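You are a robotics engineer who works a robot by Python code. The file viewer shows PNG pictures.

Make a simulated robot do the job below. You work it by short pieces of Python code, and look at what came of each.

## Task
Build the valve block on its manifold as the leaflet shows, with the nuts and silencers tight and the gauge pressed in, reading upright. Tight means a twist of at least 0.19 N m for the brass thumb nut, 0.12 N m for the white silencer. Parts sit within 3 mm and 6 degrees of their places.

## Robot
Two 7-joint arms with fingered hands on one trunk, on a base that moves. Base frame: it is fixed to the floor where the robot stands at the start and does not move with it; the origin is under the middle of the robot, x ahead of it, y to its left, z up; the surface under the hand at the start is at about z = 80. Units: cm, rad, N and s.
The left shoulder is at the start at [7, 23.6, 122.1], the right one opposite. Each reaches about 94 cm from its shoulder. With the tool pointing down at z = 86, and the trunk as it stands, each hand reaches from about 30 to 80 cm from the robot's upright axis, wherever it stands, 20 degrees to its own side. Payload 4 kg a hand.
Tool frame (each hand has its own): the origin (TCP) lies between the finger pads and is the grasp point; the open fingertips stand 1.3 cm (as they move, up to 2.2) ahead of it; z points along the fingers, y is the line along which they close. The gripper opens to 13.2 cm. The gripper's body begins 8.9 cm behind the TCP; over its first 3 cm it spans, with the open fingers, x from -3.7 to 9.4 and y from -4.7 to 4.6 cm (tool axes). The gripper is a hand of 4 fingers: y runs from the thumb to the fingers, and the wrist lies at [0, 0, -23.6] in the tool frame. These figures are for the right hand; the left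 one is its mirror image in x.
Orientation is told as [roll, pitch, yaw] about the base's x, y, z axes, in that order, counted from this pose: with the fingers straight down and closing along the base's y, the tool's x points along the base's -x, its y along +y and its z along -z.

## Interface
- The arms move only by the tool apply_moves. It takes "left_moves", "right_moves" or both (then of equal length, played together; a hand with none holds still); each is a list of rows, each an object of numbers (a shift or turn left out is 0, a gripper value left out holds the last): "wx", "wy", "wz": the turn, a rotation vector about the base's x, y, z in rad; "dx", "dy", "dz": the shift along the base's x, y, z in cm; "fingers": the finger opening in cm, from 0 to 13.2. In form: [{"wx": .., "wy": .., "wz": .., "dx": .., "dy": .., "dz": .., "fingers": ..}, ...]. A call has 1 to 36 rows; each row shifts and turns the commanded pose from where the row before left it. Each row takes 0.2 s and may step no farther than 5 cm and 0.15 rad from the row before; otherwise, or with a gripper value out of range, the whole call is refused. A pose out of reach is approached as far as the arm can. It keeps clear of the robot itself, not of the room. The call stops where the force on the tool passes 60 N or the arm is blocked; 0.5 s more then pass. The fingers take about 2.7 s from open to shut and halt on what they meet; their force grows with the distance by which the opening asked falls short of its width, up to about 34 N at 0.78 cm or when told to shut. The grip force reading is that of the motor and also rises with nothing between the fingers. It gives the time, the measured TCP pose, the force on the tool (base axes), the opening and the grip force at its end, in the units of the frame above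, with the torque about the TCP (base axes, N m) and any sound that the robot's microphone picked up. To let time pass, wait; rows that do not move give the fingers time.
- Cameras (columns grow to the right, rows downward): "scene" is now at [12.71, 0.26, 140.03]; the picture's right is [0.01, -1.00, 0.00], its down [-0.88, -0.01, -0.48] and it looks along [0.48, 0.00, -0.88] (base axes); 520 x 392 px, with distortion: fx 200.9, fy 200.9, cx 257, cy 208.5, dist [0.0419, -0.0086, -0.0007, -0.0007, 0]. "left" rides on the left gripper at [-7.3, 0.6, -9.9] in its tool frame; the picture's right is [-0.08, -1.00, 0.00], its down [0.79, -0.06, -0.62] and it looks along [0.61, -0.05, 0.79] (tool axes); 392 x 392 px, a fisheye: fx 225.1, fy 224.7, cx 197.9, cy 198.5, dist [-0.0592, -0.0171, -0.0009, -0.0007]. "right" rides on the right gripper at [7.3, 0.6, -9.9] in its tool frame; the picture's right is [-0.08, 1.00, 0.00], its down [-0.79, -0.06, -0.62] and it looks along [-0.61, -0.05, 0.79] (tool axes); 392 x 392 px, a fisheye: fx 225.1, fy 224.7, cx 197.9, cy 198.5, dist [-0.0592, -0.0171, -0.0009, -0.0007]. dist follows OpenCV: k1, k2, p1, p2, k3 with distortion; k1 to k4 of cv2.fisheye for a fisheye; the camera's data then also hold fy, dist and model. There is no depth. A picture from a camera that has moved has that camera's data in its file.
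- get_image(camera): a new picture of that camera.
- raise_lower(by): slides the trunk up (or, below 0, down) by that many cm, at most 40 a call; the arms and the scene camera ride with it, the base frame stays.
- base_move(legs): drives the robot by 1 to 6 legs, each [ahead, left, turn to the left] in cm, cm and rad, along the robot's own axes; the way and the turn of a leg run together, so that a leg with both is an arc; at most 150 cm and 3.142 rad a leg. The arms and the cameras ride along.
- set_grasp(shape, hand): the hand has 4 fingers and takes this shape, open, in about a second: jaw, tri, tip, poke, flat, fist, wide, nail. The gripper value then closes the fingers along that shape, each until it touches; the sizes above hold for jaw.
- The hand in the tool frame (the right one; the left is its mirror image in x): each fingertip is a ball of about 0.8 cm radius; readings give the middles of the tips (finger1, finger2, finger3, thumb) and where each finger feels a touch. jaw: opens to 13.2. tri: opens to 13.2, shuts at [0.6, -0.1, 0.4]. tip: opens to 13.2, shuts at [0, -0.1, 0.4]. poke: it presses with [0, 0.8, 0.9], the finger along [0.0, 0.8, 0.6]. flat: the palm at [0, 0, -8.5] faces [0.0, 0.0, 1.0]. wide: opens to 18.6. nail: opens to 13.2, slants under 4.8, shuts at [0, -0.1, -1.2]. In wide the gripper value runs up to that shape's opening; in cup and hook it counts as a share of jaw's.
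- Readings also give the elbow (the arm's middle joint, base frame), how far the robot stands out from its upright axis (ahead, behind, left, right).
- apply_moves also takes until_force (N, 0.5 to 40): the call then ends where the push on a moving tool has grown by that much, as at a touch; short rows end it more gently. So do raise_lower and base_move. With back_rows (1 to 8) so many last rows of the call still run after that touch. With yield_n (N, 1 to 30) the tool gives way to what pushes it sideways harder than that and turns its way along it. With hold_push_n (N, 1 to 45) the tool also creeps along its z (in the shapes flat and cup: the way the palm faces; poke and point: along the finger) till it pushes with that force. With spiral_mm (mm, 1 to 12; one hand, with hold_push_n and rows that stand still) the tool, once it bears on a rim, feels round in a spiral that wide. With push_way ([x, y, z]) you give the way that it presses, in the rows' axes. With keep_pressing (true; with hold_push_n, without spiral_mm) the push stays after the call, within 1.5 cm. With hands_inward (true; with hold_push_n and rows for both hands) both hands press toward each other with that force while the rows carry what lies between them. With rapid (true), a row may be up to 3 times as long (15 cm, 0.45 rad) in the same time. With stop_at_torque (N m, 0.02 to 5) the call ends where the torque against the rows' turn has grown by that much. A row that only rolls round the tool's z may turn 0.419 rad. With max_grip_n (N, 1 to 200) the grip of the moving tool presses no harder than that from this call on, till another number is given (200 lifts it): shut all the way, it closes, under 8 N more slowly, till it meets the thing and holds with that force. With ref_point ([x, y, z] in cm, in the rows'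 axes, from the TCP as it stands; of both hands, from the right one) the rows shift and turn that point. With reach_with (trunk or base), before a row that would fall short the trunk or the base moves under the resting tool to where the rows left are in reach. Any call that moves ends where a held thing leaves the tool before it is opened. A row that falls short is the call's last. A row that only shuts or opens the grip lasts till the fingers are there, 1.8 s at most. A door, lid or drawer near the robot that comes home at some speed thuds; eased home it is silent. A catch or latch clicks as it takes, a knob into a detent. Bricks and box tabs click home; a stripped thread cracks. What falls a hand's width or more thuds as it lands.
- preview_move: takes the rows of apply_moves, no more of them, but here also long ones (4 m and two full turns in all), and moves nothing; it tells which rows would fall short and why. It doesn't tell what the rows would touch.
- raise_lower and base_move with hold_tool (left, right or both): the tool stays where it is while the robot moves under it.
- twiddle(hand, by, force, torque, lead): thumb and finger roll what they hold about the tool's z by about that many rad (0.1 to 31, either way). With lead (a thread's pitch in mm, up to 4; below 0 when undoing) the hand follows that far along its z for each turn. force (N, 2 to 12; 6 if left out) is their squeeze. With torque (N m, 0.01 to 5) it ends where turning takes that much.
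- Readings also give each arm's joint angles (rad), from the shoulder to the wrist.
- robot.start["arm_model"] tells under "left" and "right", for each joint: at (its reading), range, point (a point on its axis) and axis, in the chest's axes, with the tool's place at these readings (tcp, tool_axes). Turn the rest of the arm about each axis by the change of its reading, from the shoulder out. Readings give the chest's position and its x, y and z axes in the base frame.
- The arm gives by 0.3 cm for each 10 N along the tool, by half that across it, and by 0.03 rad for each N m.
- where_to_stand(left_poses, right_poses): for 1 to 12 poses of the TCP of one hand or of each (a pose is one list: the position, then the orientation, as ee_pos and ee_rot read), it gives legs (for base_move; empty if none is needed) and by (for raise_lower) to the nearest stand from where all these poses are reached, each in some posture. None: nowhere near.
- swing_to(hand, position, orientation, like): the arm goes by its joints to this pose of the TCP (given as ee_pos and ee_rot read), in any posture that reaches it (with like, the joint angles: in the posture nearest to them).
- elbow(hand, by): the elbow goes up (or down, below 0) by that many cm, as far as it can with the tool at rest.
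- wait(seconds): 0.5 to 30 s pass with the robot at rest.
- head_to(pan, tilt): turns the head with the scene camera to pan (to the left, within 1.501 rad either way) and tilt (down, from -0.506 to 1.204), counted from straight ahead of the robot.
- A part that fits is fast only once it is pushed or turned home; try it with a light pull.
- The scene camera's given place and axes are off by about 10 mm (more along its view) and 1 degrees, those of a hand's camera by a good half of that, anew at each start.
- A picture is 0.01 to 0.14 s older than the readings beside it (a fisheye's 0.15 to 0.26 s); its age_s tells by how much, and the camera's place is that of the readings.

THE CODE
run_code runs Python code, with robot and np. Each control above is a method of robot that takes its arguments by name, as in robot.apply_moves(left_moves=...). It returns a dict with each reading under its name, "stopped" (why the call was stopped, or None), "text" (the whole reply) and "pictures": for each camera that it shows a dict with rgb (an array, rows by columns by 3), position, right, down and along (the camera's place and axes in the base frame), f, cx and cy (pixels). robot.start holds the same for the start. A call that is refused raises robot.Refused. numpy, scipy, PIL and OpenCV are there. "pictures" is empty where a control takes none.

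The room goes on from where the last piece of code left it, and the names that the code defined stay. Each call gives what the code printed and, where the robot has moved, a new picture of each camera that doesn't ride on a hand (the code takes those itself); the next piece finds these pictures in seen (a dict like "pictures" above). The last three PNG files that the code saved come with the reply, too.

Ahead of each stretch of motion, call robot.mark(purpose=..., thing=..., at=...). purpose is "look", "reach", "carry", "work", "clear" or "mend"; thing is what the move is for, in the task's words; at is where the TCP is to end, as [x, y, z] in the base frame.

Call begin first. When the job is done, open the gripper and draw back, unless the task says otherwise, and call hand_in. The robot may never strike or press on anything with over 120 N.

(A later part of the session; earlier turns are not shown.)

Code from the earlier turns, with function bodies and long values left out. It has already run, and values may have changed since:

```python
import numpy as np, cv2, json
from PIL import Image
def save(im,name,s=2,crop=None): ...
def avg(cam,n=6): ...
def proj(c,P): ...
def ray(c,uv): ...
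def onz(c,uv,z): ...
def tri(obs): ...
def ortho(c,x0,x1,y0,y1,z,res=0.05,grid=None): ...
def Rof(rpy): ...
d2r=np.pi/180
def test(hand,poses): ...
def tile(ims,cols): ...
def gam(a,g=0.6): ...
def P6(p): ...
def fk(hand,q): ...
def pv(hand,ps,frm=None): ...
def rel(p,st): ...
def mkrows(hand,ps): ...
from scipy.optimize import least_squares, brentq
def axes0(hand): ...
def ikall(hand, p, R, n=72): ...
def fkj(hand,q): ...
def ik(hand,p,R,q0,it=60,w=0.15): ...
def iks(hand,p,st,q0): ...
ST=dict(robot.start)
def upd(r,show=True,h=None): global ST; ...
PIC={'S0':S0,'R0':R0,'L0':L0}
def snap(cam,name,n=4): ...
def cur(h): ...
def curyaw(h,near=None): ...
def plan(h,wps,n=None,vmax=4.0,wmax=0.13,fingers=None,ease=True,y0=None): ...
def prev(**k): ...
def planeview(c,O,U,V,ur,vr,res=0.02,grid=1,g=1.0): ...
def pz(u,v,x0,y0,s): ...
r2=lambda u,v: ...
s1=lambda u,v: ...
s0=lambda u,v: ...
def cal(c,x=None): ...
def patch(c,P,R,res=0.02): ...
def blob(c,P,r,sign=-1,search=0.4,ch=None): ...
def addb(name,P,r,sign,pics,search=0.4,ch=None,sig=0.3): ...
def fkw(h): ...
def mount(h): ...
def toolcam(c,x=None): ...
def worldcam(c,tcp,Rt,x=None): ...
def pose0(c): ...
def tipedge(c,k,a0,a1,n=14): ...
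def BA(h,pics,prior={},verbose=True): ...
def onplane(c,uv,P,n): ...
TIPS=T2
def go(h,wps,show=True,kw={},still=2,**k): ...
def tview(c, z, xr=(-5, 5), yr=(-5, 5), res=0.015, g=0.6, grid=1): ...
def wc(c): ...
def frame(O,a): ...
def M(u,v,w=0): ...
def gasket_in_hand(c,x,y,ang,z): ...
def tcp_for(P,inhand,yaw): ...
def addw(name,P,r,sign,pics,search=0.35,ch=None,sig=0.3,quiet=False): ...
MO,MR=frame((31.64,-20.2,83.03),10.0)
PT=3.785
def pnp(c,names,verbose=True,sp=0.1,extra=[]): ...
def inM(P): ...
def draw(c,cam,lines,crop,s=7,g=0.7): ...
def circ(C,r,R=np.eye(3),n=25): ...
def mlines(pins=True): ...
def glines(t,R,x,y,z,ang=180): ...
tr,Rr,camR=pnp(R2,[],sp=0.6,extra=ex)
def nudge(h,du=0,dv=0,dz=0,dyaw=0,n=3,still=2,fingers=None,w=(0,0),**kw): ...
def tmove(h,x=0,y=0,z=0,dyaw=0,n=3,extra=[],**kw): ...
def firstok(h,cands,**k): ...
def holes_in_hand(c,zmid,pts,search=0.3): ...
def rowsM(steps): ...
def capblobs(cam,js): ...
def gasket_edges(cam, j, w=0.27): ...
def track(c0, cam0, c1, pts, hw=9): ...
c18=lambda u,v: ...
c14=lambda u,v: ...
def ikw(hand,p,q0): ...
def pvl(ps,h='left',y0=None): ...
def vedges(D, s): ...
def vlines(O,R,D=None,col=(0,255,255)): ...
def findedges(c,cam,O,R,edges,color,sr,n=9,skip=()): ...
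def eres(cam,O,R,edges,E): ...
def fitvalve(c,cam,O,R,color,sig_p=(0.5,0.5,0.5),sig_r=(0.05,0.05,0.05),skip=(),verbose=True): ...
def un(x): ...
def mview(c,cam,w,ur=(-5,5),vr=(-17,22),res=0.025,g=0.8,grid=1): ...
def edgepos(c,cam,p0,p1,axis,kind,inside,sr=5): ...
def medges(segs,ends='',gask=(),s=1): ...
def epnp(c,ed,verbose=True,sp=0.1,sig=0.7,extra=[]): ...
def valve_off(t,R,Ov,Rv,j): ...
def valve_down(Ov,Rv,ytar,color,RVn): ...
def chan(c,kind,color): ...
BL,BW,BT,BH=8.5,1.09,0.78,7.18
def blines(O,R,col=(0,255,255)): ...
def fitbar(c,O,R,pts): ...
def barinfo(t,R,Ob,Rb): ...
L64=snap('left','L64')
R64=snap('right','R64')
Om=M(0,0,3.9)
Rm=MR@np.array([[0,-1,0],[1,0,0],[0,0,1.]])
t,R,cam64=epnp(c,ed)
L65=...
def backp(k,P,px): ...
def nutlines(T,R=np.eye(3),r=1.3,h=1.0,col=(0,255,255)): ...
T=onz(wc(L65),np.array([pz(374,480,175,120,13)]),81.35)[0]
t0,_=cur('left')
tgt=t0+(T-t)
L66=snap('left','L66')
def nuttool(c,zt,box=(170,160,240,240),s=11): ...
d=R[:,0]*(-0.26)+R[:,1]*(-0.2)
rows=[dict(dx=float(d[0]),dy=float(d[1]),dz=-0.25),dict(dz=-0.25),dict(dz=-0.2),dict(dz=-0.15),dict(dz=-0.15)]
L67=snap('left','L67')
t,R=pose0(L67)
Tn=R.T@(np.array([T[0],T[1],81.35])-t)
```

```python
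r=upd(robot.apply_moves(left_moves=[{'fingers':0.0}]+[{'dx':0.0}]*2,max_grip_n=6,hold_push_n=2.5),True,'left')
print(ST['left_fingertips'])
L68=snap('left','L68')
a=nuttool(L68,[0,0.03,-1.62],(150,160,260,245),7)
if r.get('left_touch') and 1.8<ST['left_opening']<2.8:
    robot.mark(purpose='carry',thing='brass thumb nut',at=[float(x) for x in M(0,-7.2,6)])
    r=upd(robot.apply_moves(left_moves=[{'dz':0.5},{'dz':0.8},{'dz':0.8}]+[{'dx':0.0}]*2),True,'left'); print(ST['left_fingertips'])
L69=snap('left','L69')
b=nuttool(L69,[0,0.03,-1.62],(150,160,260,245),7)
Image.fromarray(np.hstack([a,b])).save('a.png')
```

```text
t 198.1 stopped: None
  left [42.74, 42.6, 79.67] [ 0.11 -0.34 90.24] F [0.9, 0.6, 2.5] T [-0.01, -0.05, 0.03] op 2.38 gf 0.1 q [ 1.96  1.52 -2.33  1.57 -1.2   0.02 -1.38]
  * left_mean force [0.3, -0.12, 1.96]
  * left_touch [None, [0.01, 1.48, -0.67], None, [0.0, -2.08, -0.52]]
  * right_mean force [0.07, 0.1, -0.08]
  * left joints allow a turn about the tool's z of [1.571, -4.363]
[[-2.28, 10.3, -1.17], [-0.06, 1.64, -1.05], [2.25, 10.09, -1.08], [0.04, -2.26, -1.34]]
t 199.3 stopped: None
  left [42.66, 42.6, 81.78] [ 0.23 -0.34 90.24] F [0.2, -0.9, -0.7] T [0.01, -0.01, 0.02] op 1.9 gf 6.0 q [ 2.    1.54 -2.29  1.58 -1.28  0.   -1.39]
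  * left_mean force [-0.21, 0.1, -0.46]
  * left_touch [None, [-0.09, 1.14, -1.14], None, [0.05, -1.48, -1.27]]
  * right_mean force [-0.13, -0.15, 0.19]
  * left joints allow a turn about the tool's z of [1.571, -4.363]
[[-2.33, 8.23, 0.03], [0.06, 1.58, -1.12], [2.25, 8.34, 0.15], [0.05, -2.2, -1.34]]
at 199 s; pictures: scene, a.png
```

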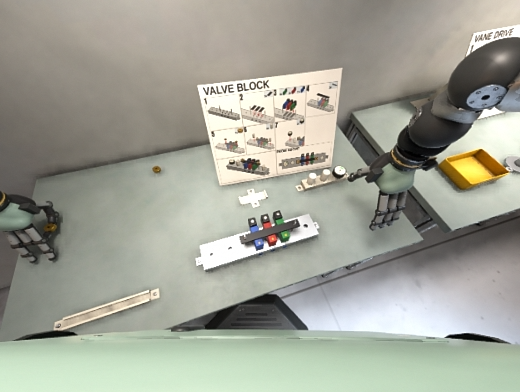

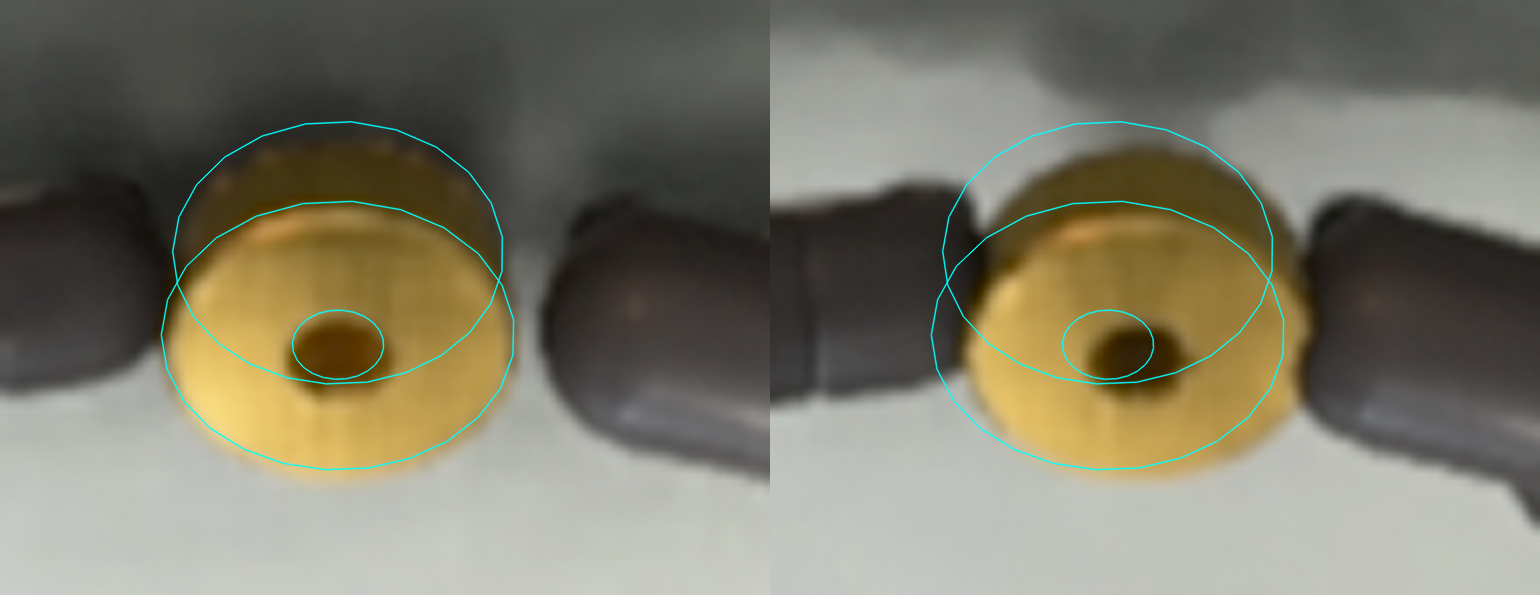

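```python
NH=np.array([0.1,-0.16,-0.25])
p=tcp_for(M(0,-7.2,7.5),NH,100); print(p)
C=[[(44,34,85.5,90),(42,5,92,96),(p[0]+1.5,p[1]+5,92.8,100),(*p,100)],[(46,30,85,90),(46,5,90,96),(p[0]+3,p[1]+5,92.8,100),(*p,100)]]
wp=firstok('left',C,vmax=3.6)
if wp:
    r=go('left',wp,still=3,vmax=3.6)
    L70=snap('left','L70'); R70=snap('right','R70'); save(gam(L70['rgb'],0.7),'a.png',3)
    Image.fromarray(draw(R70,camR,[],(150,245,250,345),9,0.55)).save('b.png')
    print(ST['left_fingertips'])
```

```text
[ 32.58730781 -27.24249302  90.28      ]
0 ok 26
t 205.9 stopped: None
  left [32.73, -27.18, 90.1] [-0.23  0.34 99.64] F [0.8, 0.6, 0.0] T [-0.03, 0.03, 0.02] op 1.87 gf 5.9 q [ 1.85 -0.09 -1.84  1.82 -1.22  0.18  0.65]
  * left_mean force [0.21, -0.22, -0.6]
  * left_touch [None, [-0.09, 0.93, -1.1], None, [0.1, -1.39, -1.33]]
  * right_mean force [0.09, -0.15, 0.17]
  * left joints allow a turn about the tool's z of [3.665, -2.443]
[[-2.23, 7.73, 0.35], [0.06, 1.58, -1.12], [2.25, 8.34, 0.15], [0.05, -2.2, -1.34]]
at 206 s; pictures: scene, a.png, b.png
```

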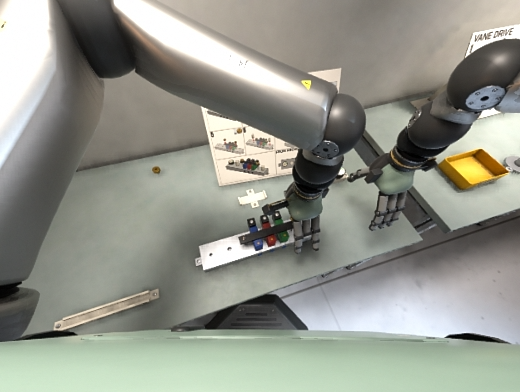

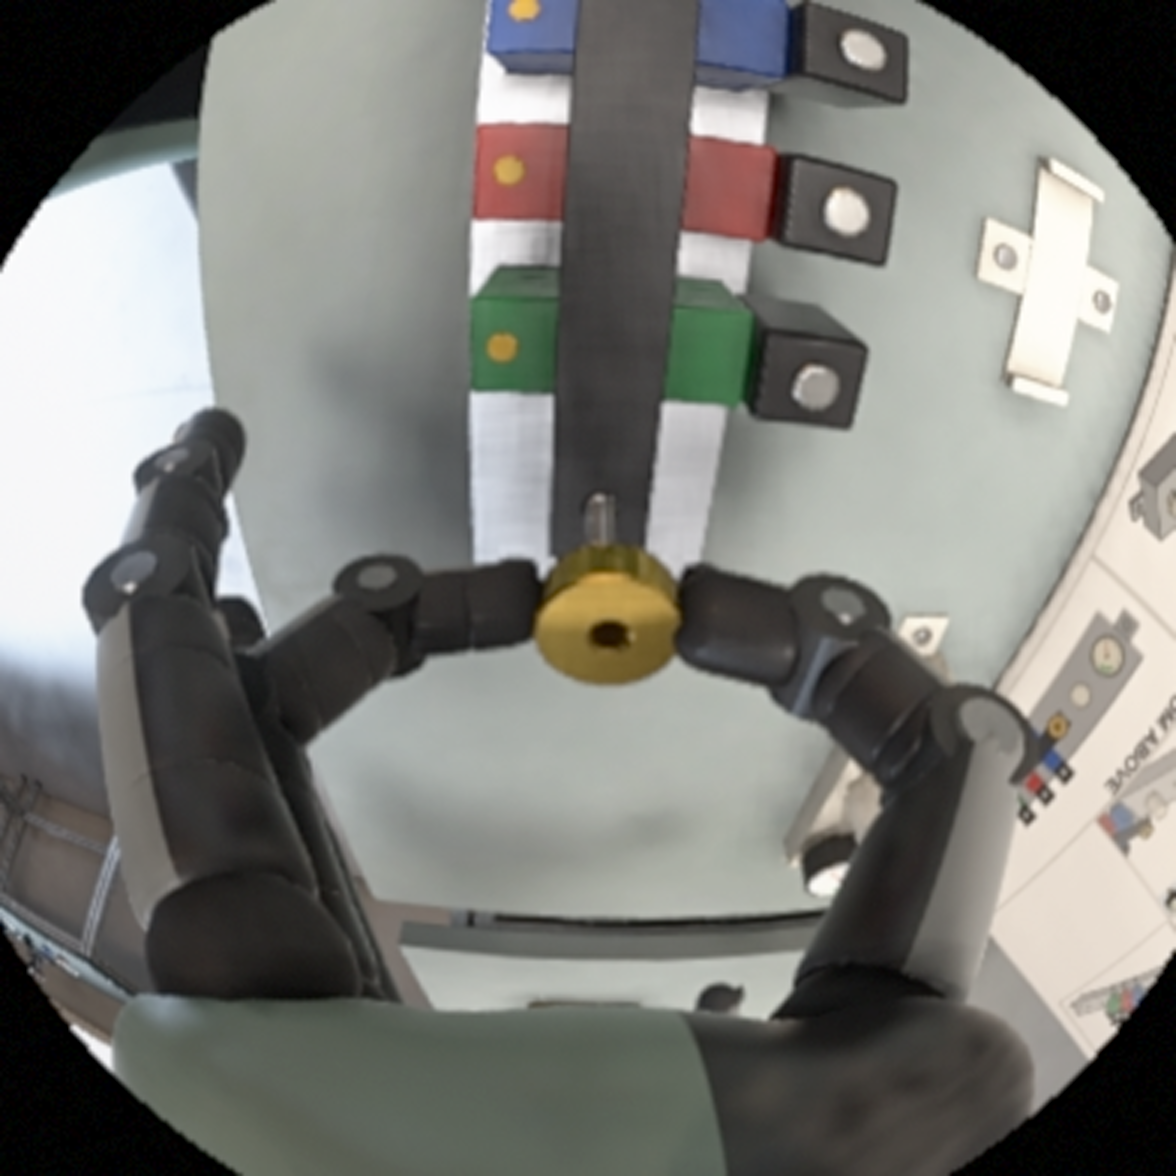

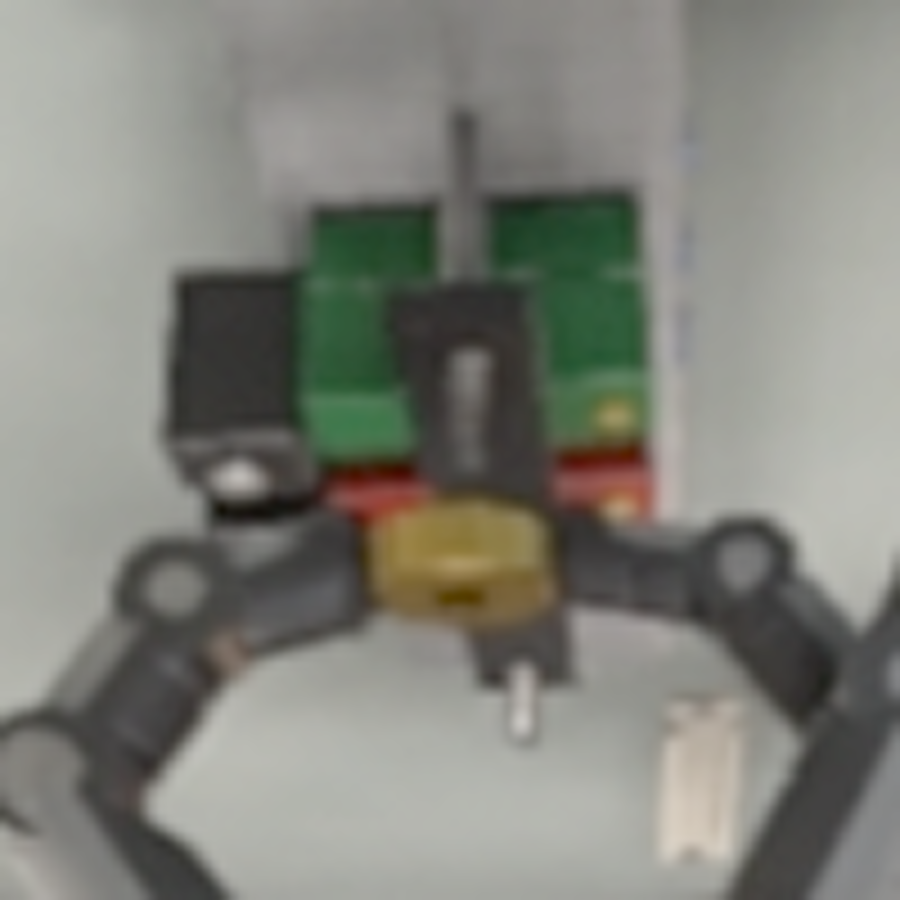

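```python
from scipy.ndimage import map_coordinates
def axR(n):
    n=np.array(n,float); n/=np.linalg.norm(n); x=np.array([1,0,0.])-n*n[0]; x/=np.linalg.norm(x); return np.stack([x,np.cross(n,x),n],1)
def sil(cam,T,n,r,h,N=48):
    """outline samples of a cylinder (top centre T, axis n up): 3D point, outward pixel normal"""
    R=axR(n); a=np.linspace(0,2*np.pi,N,endpoint=False); D=np.stack([np.cos(a),np.sin(a),0*a],1)@R.T
    out=[]
    for i,d in enumerate(D):
        P=T+r*d; facing=(cam['position']-P)@d>0
        out.append((i,-h if facing else 0.0))
    return out
def cylpt(T,n,r,i,dz,N=48):
    R=axR(n); a=2*np.pi*i/N; return T+R@[r*np.cos(a),r*np.sin(a),dz], R@[-np.sin(a),np.cos(a),0], R@[np.cos(a),np.sin(a),0]
def cyledges(g,cam,T,n,r,h,sr=3,skip=None,mode='sil',sign=-1):
    E=[]
    for i,dz in (sil(cam,T,n,r,h) if mode=='sil' else [(i,0.0) for i in range(48)]):
        P,tg,rad=cylpt(T,n,r,i,dz)
        if skip and skip(rad,dz): continue
        uv=proj(cam,P)[0]; tt=proj(cam,P+0.02*tg)[0]-uv; tt/=np.linalg.norm(tt); nn=np.array([tt[1],-tt[0]])
        if nn@(proj(cam,P+0.02*rad)[0]-uv)<0: nn=-nn
        s=np.arange(-sr-1,sr+1.01,0.1); q=uv+s[:,None]*nn
        v=map_coordinates(g,[q[:,1],q[:,0]],order=3); dv=sign*(v[10:]-v[:-10]); j=np.argmax(dv)
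        if 0<j<len(dv)-1: E.append((i,dz,uv+s[j+5]*nn,nn,dv[j]))
    return E
def yel(c):
    a=c['rgb'].astype(np.float32); return (a[...,0]+a[...,1])/2-a[...,2]
a=nuttool(L70,[0.1,-0.16,-1.6],(165,155,240,240),10)
t,R,cam70=epnp(L70,medges([(-9.5,-5.5)])+[((s*BW,-6,4.68),(s*BW,3,4.68),'k',(0,-2,4.68)) for s in(-1,1)])
L=blines(Om,Rm)+[(circ(M(0,-7.2,w),.25),(255,0,0)) for w in(4.68,6.6)]
b=draw(L70,cam70,L,(165,155,240,240),10,0.6)
Image.fromarray(np.hstack([a,b])).save('a.png')
print(inM(t+R@np.array([0.1,-0.16,-1.6])))
```

```text
epnp d [-0.03 -0.01 -0.06] [0.01 0.02 0.16] [(0, -0.1), (1, -0.1), (2, 0.4), (3, 0.3)]
[[ 0.08813142 -7.18594293  8.60597401]]
at 206 s; pictures: a.png
```

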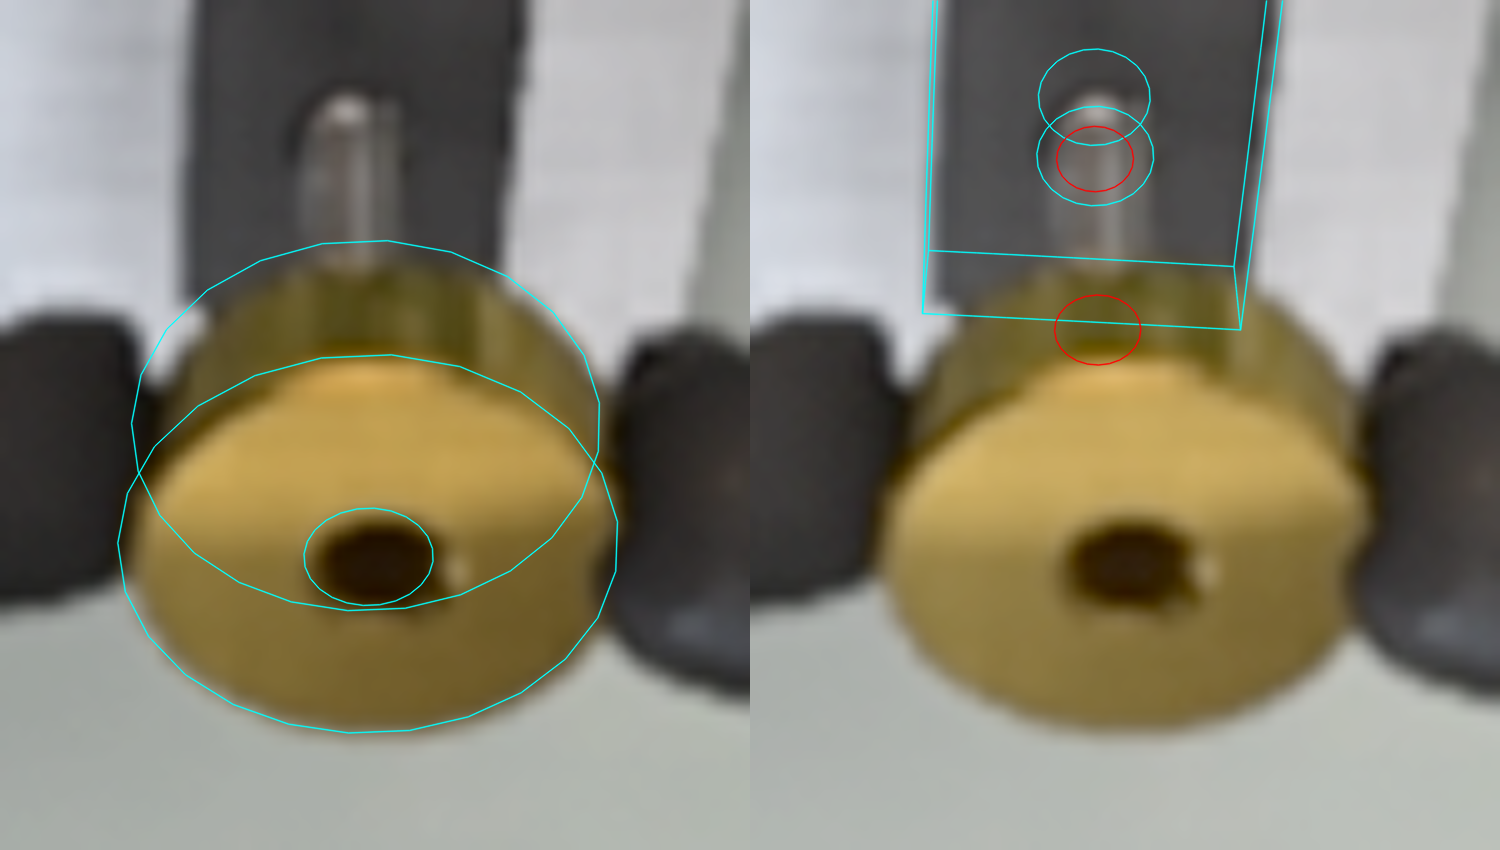

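```python
def fitnut(c,T0=(0.1,-0.16,-1.55),n0=(0,0,-1),r=1.27,h=0.85,free_rh=False,show=True,zs=0.06):
    cam=toolcam(c); g=cv2.GaussianBlur(yel(c),(0,0),0.5); T0=np.array(T0,float); x=np.r_[T0,n0[0],n0[1],r,h]
    for it in range(3):
        T,n=x[:3],np.array([x[3],x[4],-1.])
        E=cyledges(g,cam,T,n,x[5],x[6],3 if it==0 else 2,skip=lambda rad,dz:abs(rad[1])>0.97 or (dz==0 and rad[0]<0.2))
        def f(x):
            n=np.array([x[3],x[4],-1.])
            e=[(proj(cam,cylpt(x[:3],n,x[5],i,-x[6] if dz else 0)[0])[0]-uv)@nn/0.4 for i,dz,uv,nn,s in E]
            k=0.1 if free_rh else 0.002
            return np.r_[e,(x[2]-T0[2])/zs,(x[3]-n0[0])/(0.002 if free_rh else 0.15),(x[4]-n0[1])/(0.15),(x[5]-r)/k,(x[6]-h)/k]
        s=least_squares(f,x,loss='soft_l1'); x=s.x
    n=np.array([x[3],x[4],-1.]); n/=np.linalg.norm(n)
    if show: print('nut top',x[:3].round(2),'tilt x,y deg',(np.arctan(x[3:5])/d2r).round(1),'r,h',x[5:].round(3),'rms',np.std(s.fun[:len(E)]*0.4).round(2),len(E))
    return x[:3],n,x[5],x[6]
for k,z in(('L66',-0.85),('L67',-1.55),('L68',-1.55)): o=fitnut(PIC[k],((-0.28 if k=='L66' else 0.1),{'L66':-0.18,'L67':0.15,'L68':0.03}[k],z),free_rh=True)
rN,hN=o[2],o[3]
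for k in('L68','L69','L70'): o=fitnut(PIC[k],(0.1,0.03 if k=='L68' else -0.16,-1.55),r=rN,h=hN)
Tn,nn=o[:2]
a=draw(L70,toolcam(L70),nutlines(Tn,axR(nn),rN,hN),(165,155,240,240),10)
b=draw(R70,camR,nutlines(t+R@Tn,axR(R@nn),rN,hN)+[(np.linspace(M(0,-7.2,0),M(0,-7.2,6.6),9),(255,0,0))],(180,275,220,320),19,0.6)[:850]
Image.fromarray(np.hstack([a,b])).save('a.png')
print('top',inM(t+R@Tn),'bottom',inM(t+R@(Tn-1.28*nn)),'axis',MR.T@R@nn)
```

```text
nut top [-0.19 -0.21 -0.85] tilt x,y deg [-0.  -1.8] r,h [1.264 0.963] rms 0.37 41
nut top [ 0.16  0.13 -1.55] tilt x,y deg [-0.  -1.9] r,h [1.267 0.951] rms 0.27 41
nut top [ 0.16 -0.01 -1.55] tilt x,y deg [-0.  -1.6] r,h [1.271 0.97 ] rms 0.29 40
nut top [ 0.16 -0.02 -1.55] tilt x,y deg [-0.1 -1.8] r,h [1.271 0.97 ] rms 0.27 40
nut top [ 0.39 -0.26 -1.36] tilt x,y deg [ 1.3 -1.1] r,h [1.271 0.97 ] rms 0.35 41
nut top [ 0.37 -0.24 -1.35] tilt x,y deg [0.4 0. ] r,h [1.271 0.97 ] rms 0.4 41
top [[ 0.17049758 -7.4565597   8.36066165]] bottom [[ 0.17721026 -7.45508892  7.0806801 ]] axis [-0.00524428 -0.00114905  0.99998559]
at 206 s; pictures: a.png
```

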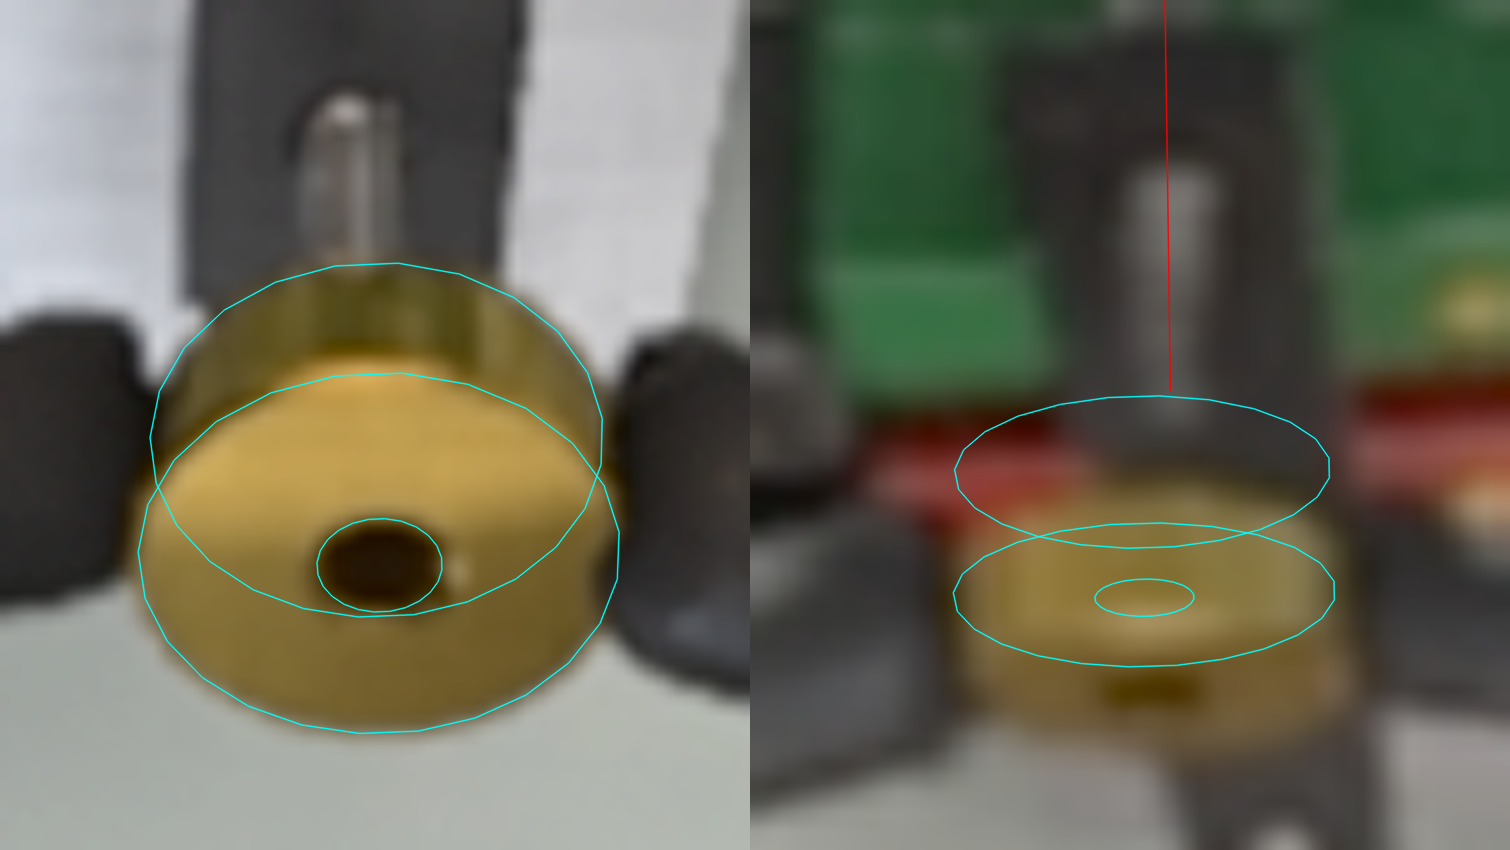

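```python
steps=[(-0.12,0.08,-0.2),(0,0,-0.2)]+[(0,0,-0.2)]*10
r=upd(robot.apply_moves(left_moves=rowsM(steps),until_force=3.0),True,'left')
def look(k,zn=-1.55,rbox=(175,260,225,320)):
    c=snap('left','L%d'%k); cr=snap('right','R%d'%k)
    a=draw(c,toolcam(c),[],(150,150,255,240),9); b=cv2.resize(draw(cr,camR,[],rbox,13,0.6),None,fx=810/((rbox[3]-rbox[1])*13),fy=810/((rbox[3]-rbox[1])*13))
    Image.fromarray(np.hstack([a,b[:810]])).save('a.png'); print('TCP in M',inM(pose0(c)[0]).round(2),'tips',ST['left_fingertips']); return c,cr
L71,R71=look(71); fitnut(L71,(0.17,-0.22,-1.55),r=rN,h=hN,zs=0.003)
```

```text
t 207.8 stopped: stopped in row 7 (left hand): the force on the tool changed by as much as was asked; the commanded pose now lies on the row's line, as far along as the tool got
  left [32.54, -27.15, 89.28] [-0.34  0.23 99.64] F [0.3, 0.5, 0.2] T [-0.02, 0.0, 0.02] op 1.87 gf 5.3 q [ 1.83 -0.1  -1.85  1.82 -1.21  0.16  0.65]
  * left_touch [None, [-0.11, 1.08, -1.15], None, [0.05, -1.44, -1.22]]
  * left joints allow a turn about the tool's z of [3.84, -2.443]
  * stopped in row 7 (left hand) the force on the tool changed by as much as was asked; the commanded pose now lies on the row's line, as far along as the tool got
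TCP in M [[-0.19 -6.96  6.18]] tips [[-2.23, 7.73, 0.35], [0.06, 1.58, -1.12], [2.25, 8.34, 0.15], [0.05, -2.2, -1.34]]
nut top [ 0.23 -0.26 -1.55] tilt x,y deg [ 0.3 -2.1] r,h [1.269 0.97 ] rms 0.4 40
at 208 s; pictures: scene, a.png
```

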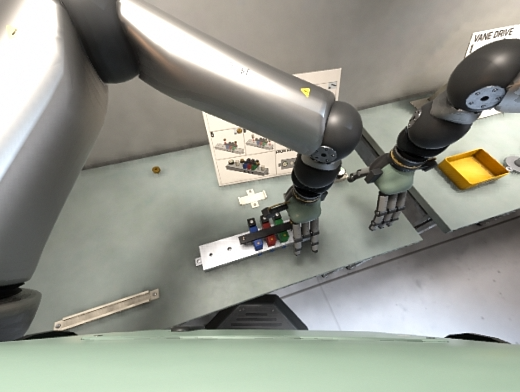

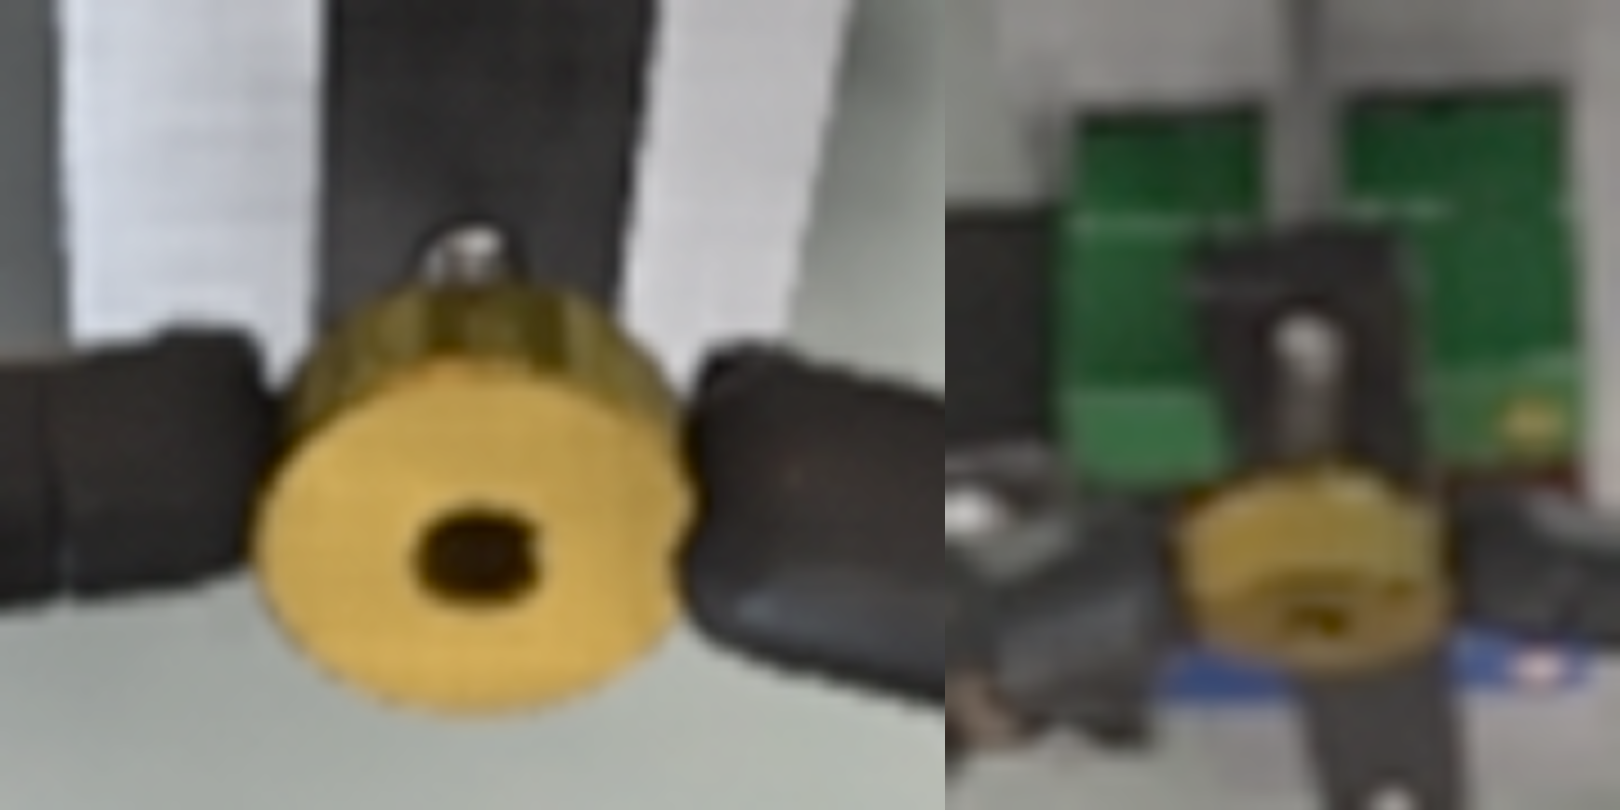

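```python
def campose(c,vs=-7.2,uvstud=None):
    sg=1 if vs<0 else 1
    return epnp(c,medges([(-8.5,-5.5)])+[((s*BW,-6,4.68),(s*BW,3,4.68),'k',(0,-2,4.68)) for s in(-1,1)])
t,R,cam71=campose(L71)
Tn,nn,_,_=fitnut(L71,(0.17,-0.22,-1.55),r=rN,h=hN,zs=0.003)
print('top',inM(t+R@Tn),'bottom',inM(t+R@(Tn-1.28*nn)),'axis',MR.T@R@nn)
L=blines(Om,Rm)+[(circ(M(0,-7.2,w),.3),(255,0,0)) for w in(4.68,6.6,7.8)]
for j in(-1,0): L+=vlines(M(0.05,j*PT,0.45),MR,col=(255,255,0))
Image.fromarray(draw(L71,cam71,L,(140,40,310,240),6,0.6)).save('a.png')
# caps of the coils, triangulated from earlier views
def capuv(c,cam,j): return blob(dict(cam,rgb=c['rgb']),M(4.05,j*PT,5.0),0.45,1,0.5)
for c,cam in((L64,cam64),(L70,cam70),(L71,cam71)):
    print([ (inM(blob(dict(cam,rgb=c['rgb']),M(-2.0,j*PT,3.95),0.28,1,0.5,ch=(1,0.5,-1.5))[1])[0,:2].round(2)) for j in(-1,0,1)])
```

```text
epnp d [-0.02 -0.   -0.1 ] [-0.01  0.02  0.25] [(0, -0.1), (1, -0.1), (2, 0.3), (3, 0.2)]
nut top [ 0.23 -0.26 -1.55] tilt x,y deg [ 0.3 -2.1] r,h [1.269 0.97 ] rms 0.4 40
top [[ 0.04252879 -7.19071777  7.63058263]] bottom [[ 3.55348816e-03 -7.18922282e+00  6.35117703e+00]] axis [ 0.03044945 -0.00116793  0.99953563]
[array([-2.29, -3.82]), array([-2.3 , -0.02]), array([-2.2,  3.9])]
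[array([-2.21, -3.74]), array([-2.23,  0.08]), array([-2.15,  3.93])]
[array([-2.2 , -3.79]), array([-2.23, -0.  ]), array([-2.14,  3.84])]
at 208 s; pictures: a.png
```

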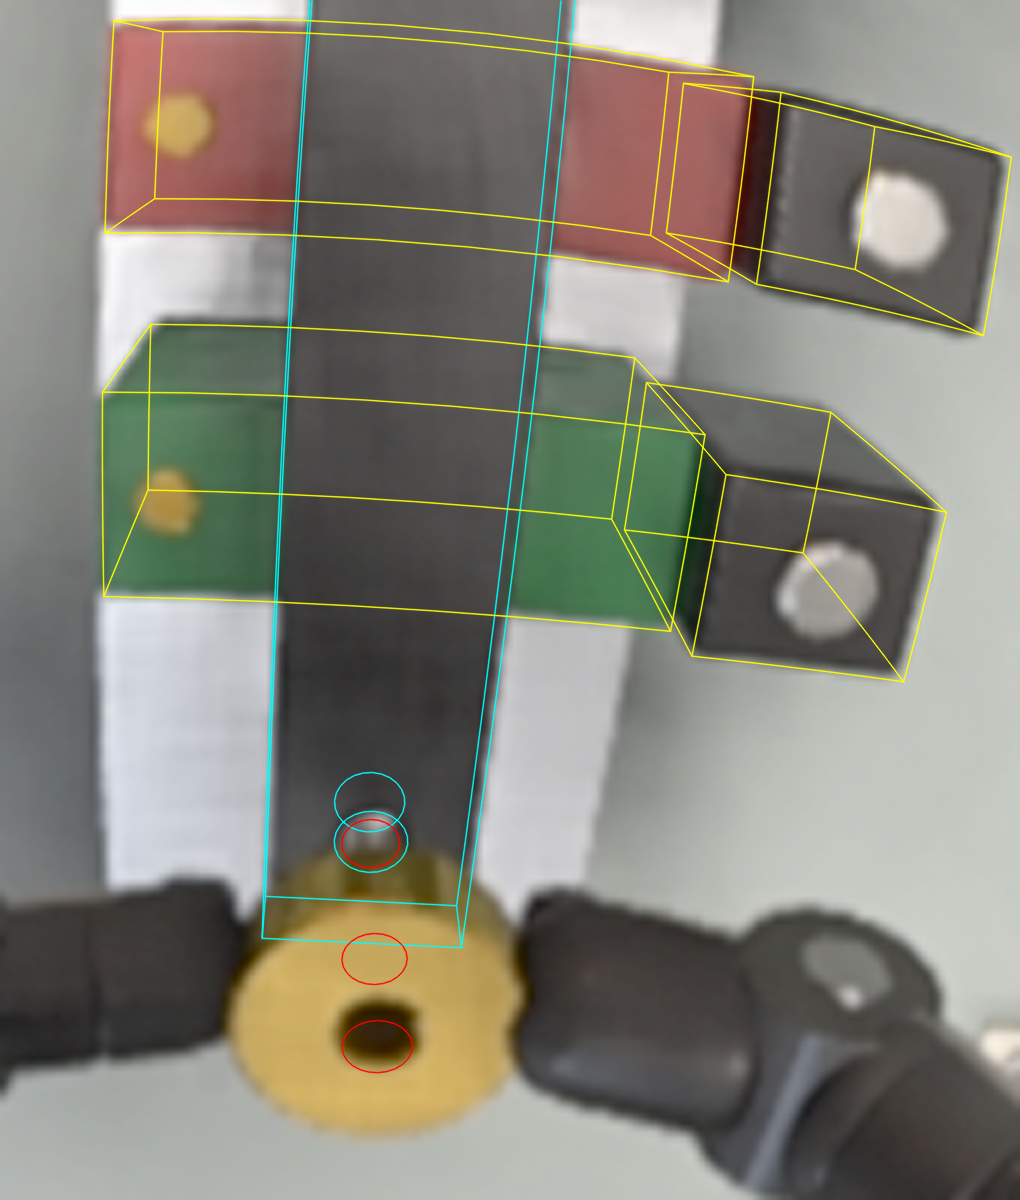

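```python
robot.mark(purpose='work',thing='brass thumb nut',at=[float(x) for x in M(0,-7.0,4.5)])
r=upd(robot.apply_moves(left_moves=[{'dx':0.0}]*3,hold_push_n=2.5),True,'left')
L72,R72=look(72); fitnut(L72,(0.17,-0.22,-1.55),r=rN,h=hN,zs=0.003)
import shutil; shutil.copy('a.png','b.png')
r=upd(robot.twiddle(hand='left',by=6.28,force=5,torque=0.08,lead=1.0),True,'left'); print(r['text'][:900])
L73,R73=look(73); fitnut(L73,(0.17,-0.22,-1.55),r=rN,h=hN,zs=0.003)
```

```text
t 208.8 stopped: None
  left [32.54, -27.15, 88.97] [-0.34  0.23 99.64] F [0.6, -1.0, -0.8] T [0.04, 0.0, 0.0] op 1.87 gf 6.2 q [ 1.83 -0.1  -1.85  1.82 -1.21  0.16  0.65]
  * left_mean force [0.14, -0.3, -0.29]
  * left_touch [None, [-0.08, 0.92, -1.09], None, [0.07, -1.4, -1.27]]
  * right_mean force [0.03, 0.19, 0.3]
  * left joints allow a turn about the tool's z of [3.84, -2.443]
TCP in M [[-0.19 -6.97  5.93]] tips [[-2.23, 7.73, 0.35], [0.06, 1.58, -1.12], [2.25, 8.34, 0.15], [0.05, -2.2, -1.34]]
nut top [ 0.21 -0.28 -1.55] tilt x,y deg [-3.  -3.4] r,h [1.269 0.97 ] rms 0.3 38
t 231.2 stopped: None
  left [32.87, -27.39, 89.01] [ 1.100e-01  6.000e-02 -7.798e+01] F [-0.6, 0.8, 0.1] T [0.03, 0.0, 0.02] op 2.78 gf 0.1 q [ 1.85 -0.11 -1.88  1.8  -1.18  0.19 -2.45]
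  * left_mean force [0.06, -0.04, -0.15]
  * right_mean force [0.03, 0.19, 0.12]
  * fingers rolled 6.283
  * strokes 3
t: 231.2
left_ee_pos: [32.87, -27.39, 89.01]
left_ee_rot: [0.002, 0.001, -1.361]
left_wrist_force: [-0.6, 0.8, 0.1]
left_mean force: [0.06, -0.04, -0.15]
left_ft_torque: [0.03, 0.0, 0.02]
left_opening: 2.78
left_gripper_force: 0.1
left_shape: nail
left_fingertips: [[-2.31, 10.4, -1.19], [-0.04, 2.27, -1.14], [2.3, 9.7, -0.68], [-0.02, -2.43, -1.32]]
left_joint angles: [1.852, -0.113, -1.876, 1.803, -1.182, 0.192, -2.454]
left_elbow: [38.36, -0.91, 130.25]
right_ee_pos: [34.9, -46.54, 92.86]
right_ee_rot: [0.003, -0.008, 1.726]
right_wrist_force: [-0.3, -0.7, 0.0]
right_mean force: [0.03, 0.19, 0.12]
right_ft_torque: [0.05, 0.0, 0.02]
right_opening: 13.17
right_gripper_force: 0.1
right_shape: jaw
right_fingertips: [[2.33, 7.45, 0.45], [0.0, 7.44, 0.51], [-2.29, 7.38, 0.51], [-0.05, -7.52, 0.39]]
right_joint angles: [2.208, 0.944, -2.286, 2.197, -1.216, 0.19, -0.709]
right_elbow: [15.42, -
TCP in M [[ 0.06 -7.32  6.01]] tips [[-2.31, 10.4, -1.19], [-0.04, 2.27, -1.14], [2.3, 9.7, -0.68], [-0.02, -2.43, -1.32]]
nut top [-0.3  -0.32 -1.55] tilt x,y deg [-22.5 -12.7] r,h [1.273 0.97 ] rms 0.93 29
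at 231 s; pictures: scene, b.png, a.png
```

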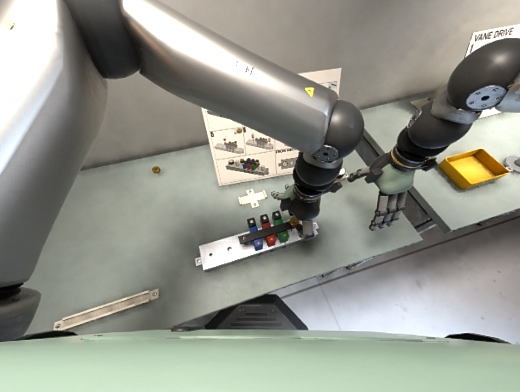

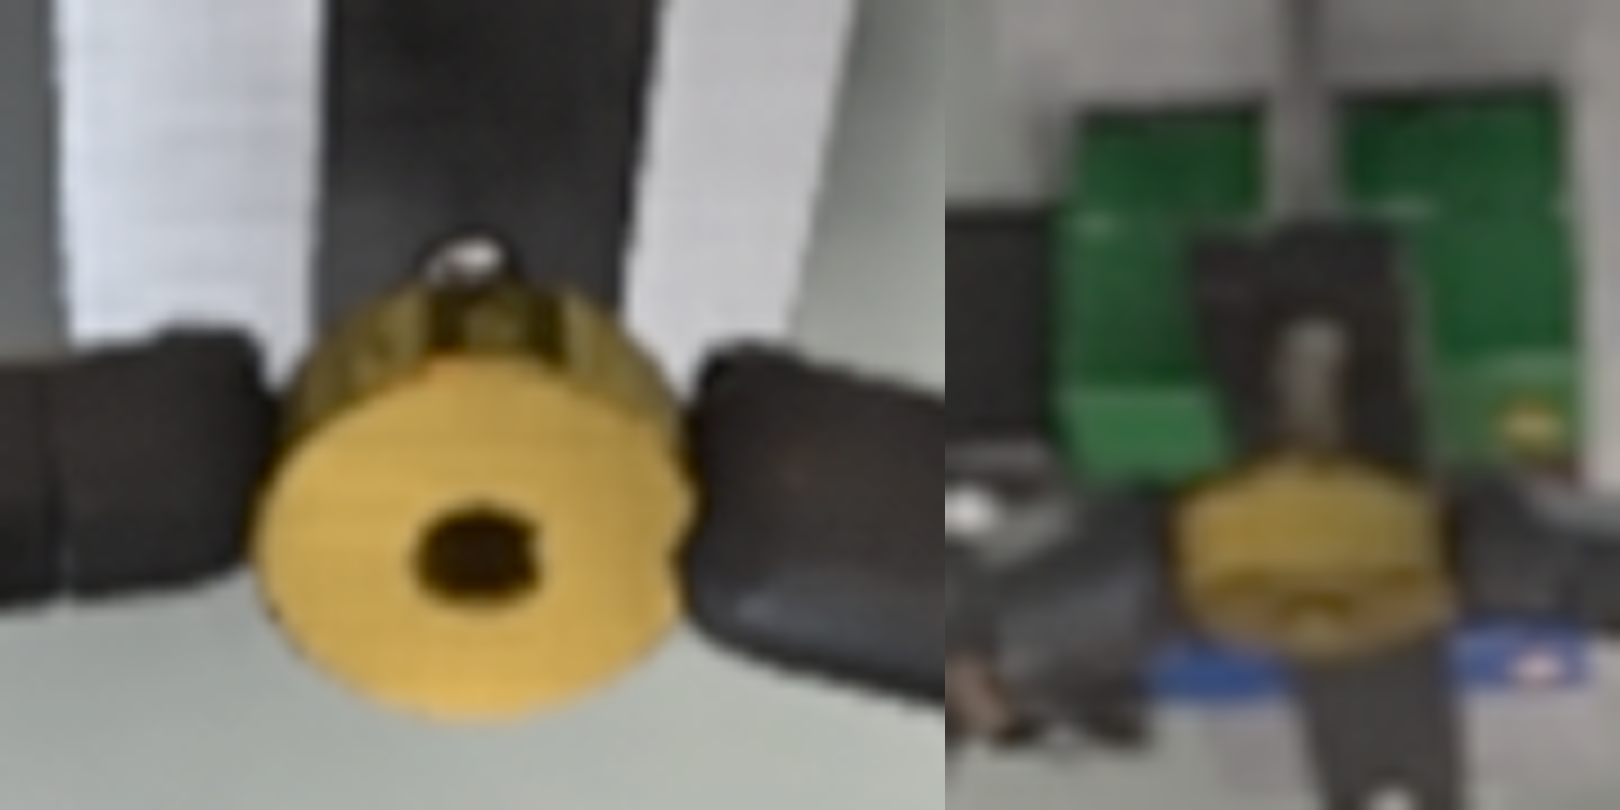

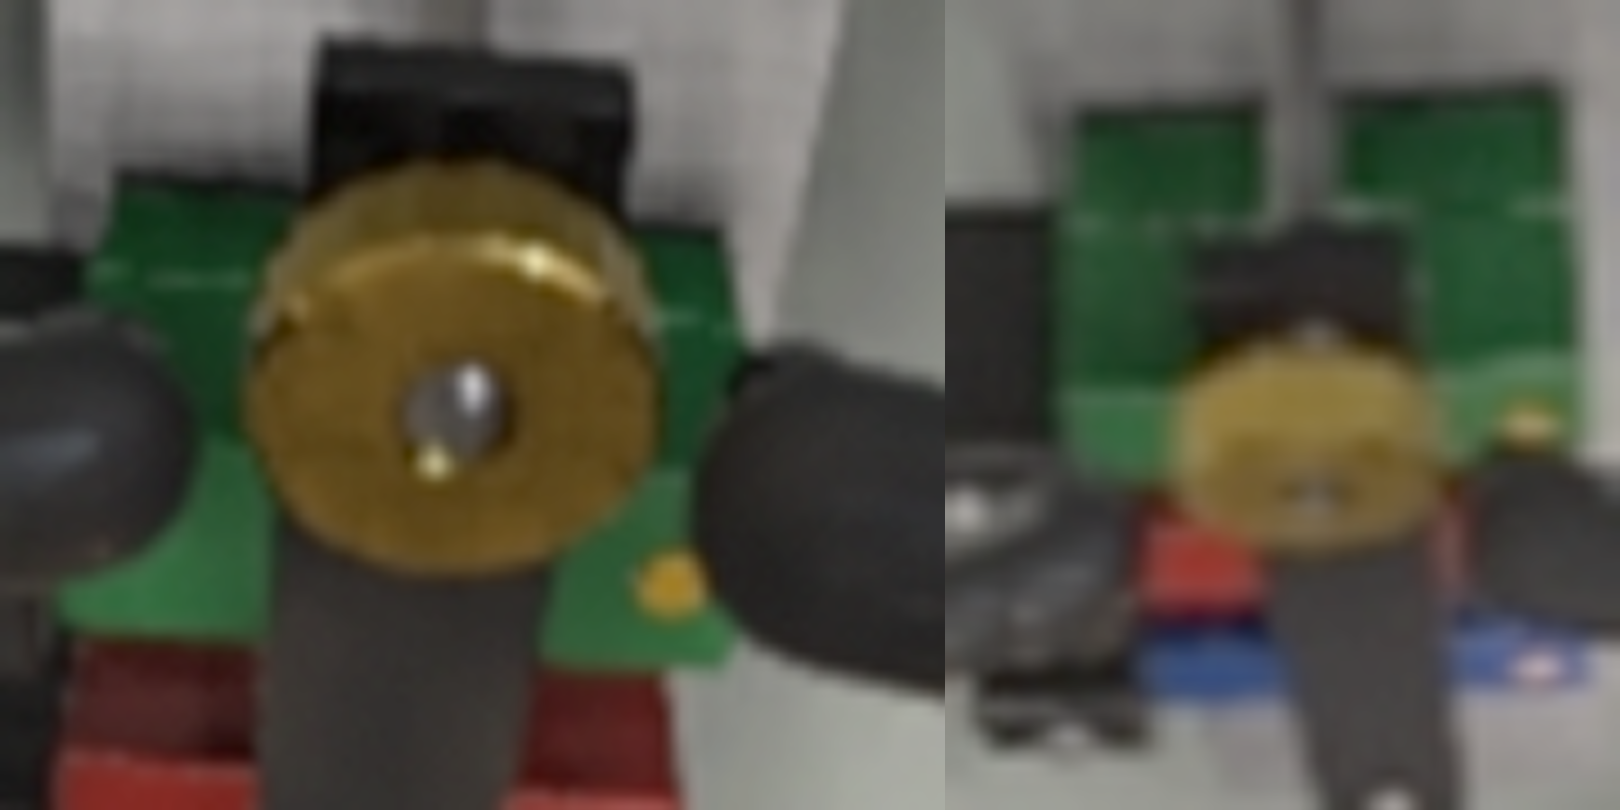

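```python
print(r['text'][900:])
save(gam(L73['rgb'],0.6),'b.png',3)
c=L73
t,R,cam73=epnp(c,medges([(-14,-6.5),(10,18)],'R'))
L=blines(Om,Rm)+[(circ(M(0,-7.2,w),.28),(255,0,0)) for w in(6.6,)]
ims=[]
for wt in(6.0,6.4):
    ims.append(draw(c,cam73,L+nutlines(M(0,-7.2,wt),MR,1.27,0.97,(255,255,0)),(165,145,235,225),11,0.55))
Image.fromarray(np.hstack(ims)).save('a.png')
print('right hand',ST['right_ee_pos'],R73['tcp'],R64['tcp'])
```

```text
65.45, 133.46]
trunk travel left (down, up): [-69.8, 24.2]
robot x, y, heading: [-3.06, -12.42, -0.138]
stands out: [51.5, 28.8, 29.7, 58.5]
chest position: [-3.11, -12.37, 121.82]
chest axes: [[0.9903, -0.1389, -0.0033], [0.1389, 0.9903, 0.0017], [0.003, -0.0022, 1.0]]
head pan, tilt: [0.005, 1.063]
fingers rolled: 6.283
strokes: 3
epnp d [ 0.04  0.04 -0.  ] [-0.01 -0.01  0.15] [(0, 0.0), (1, 0.0), (2, 0.1), (3, 0.0), (4, 0.1), (5, -0.1)]
right hand [34.9, -46.54, 92.86] [ 34.9  -46.54  92.86] [ 34.92 -46.61  92.99]
at 231 s; pictures: b.png, a.png
```

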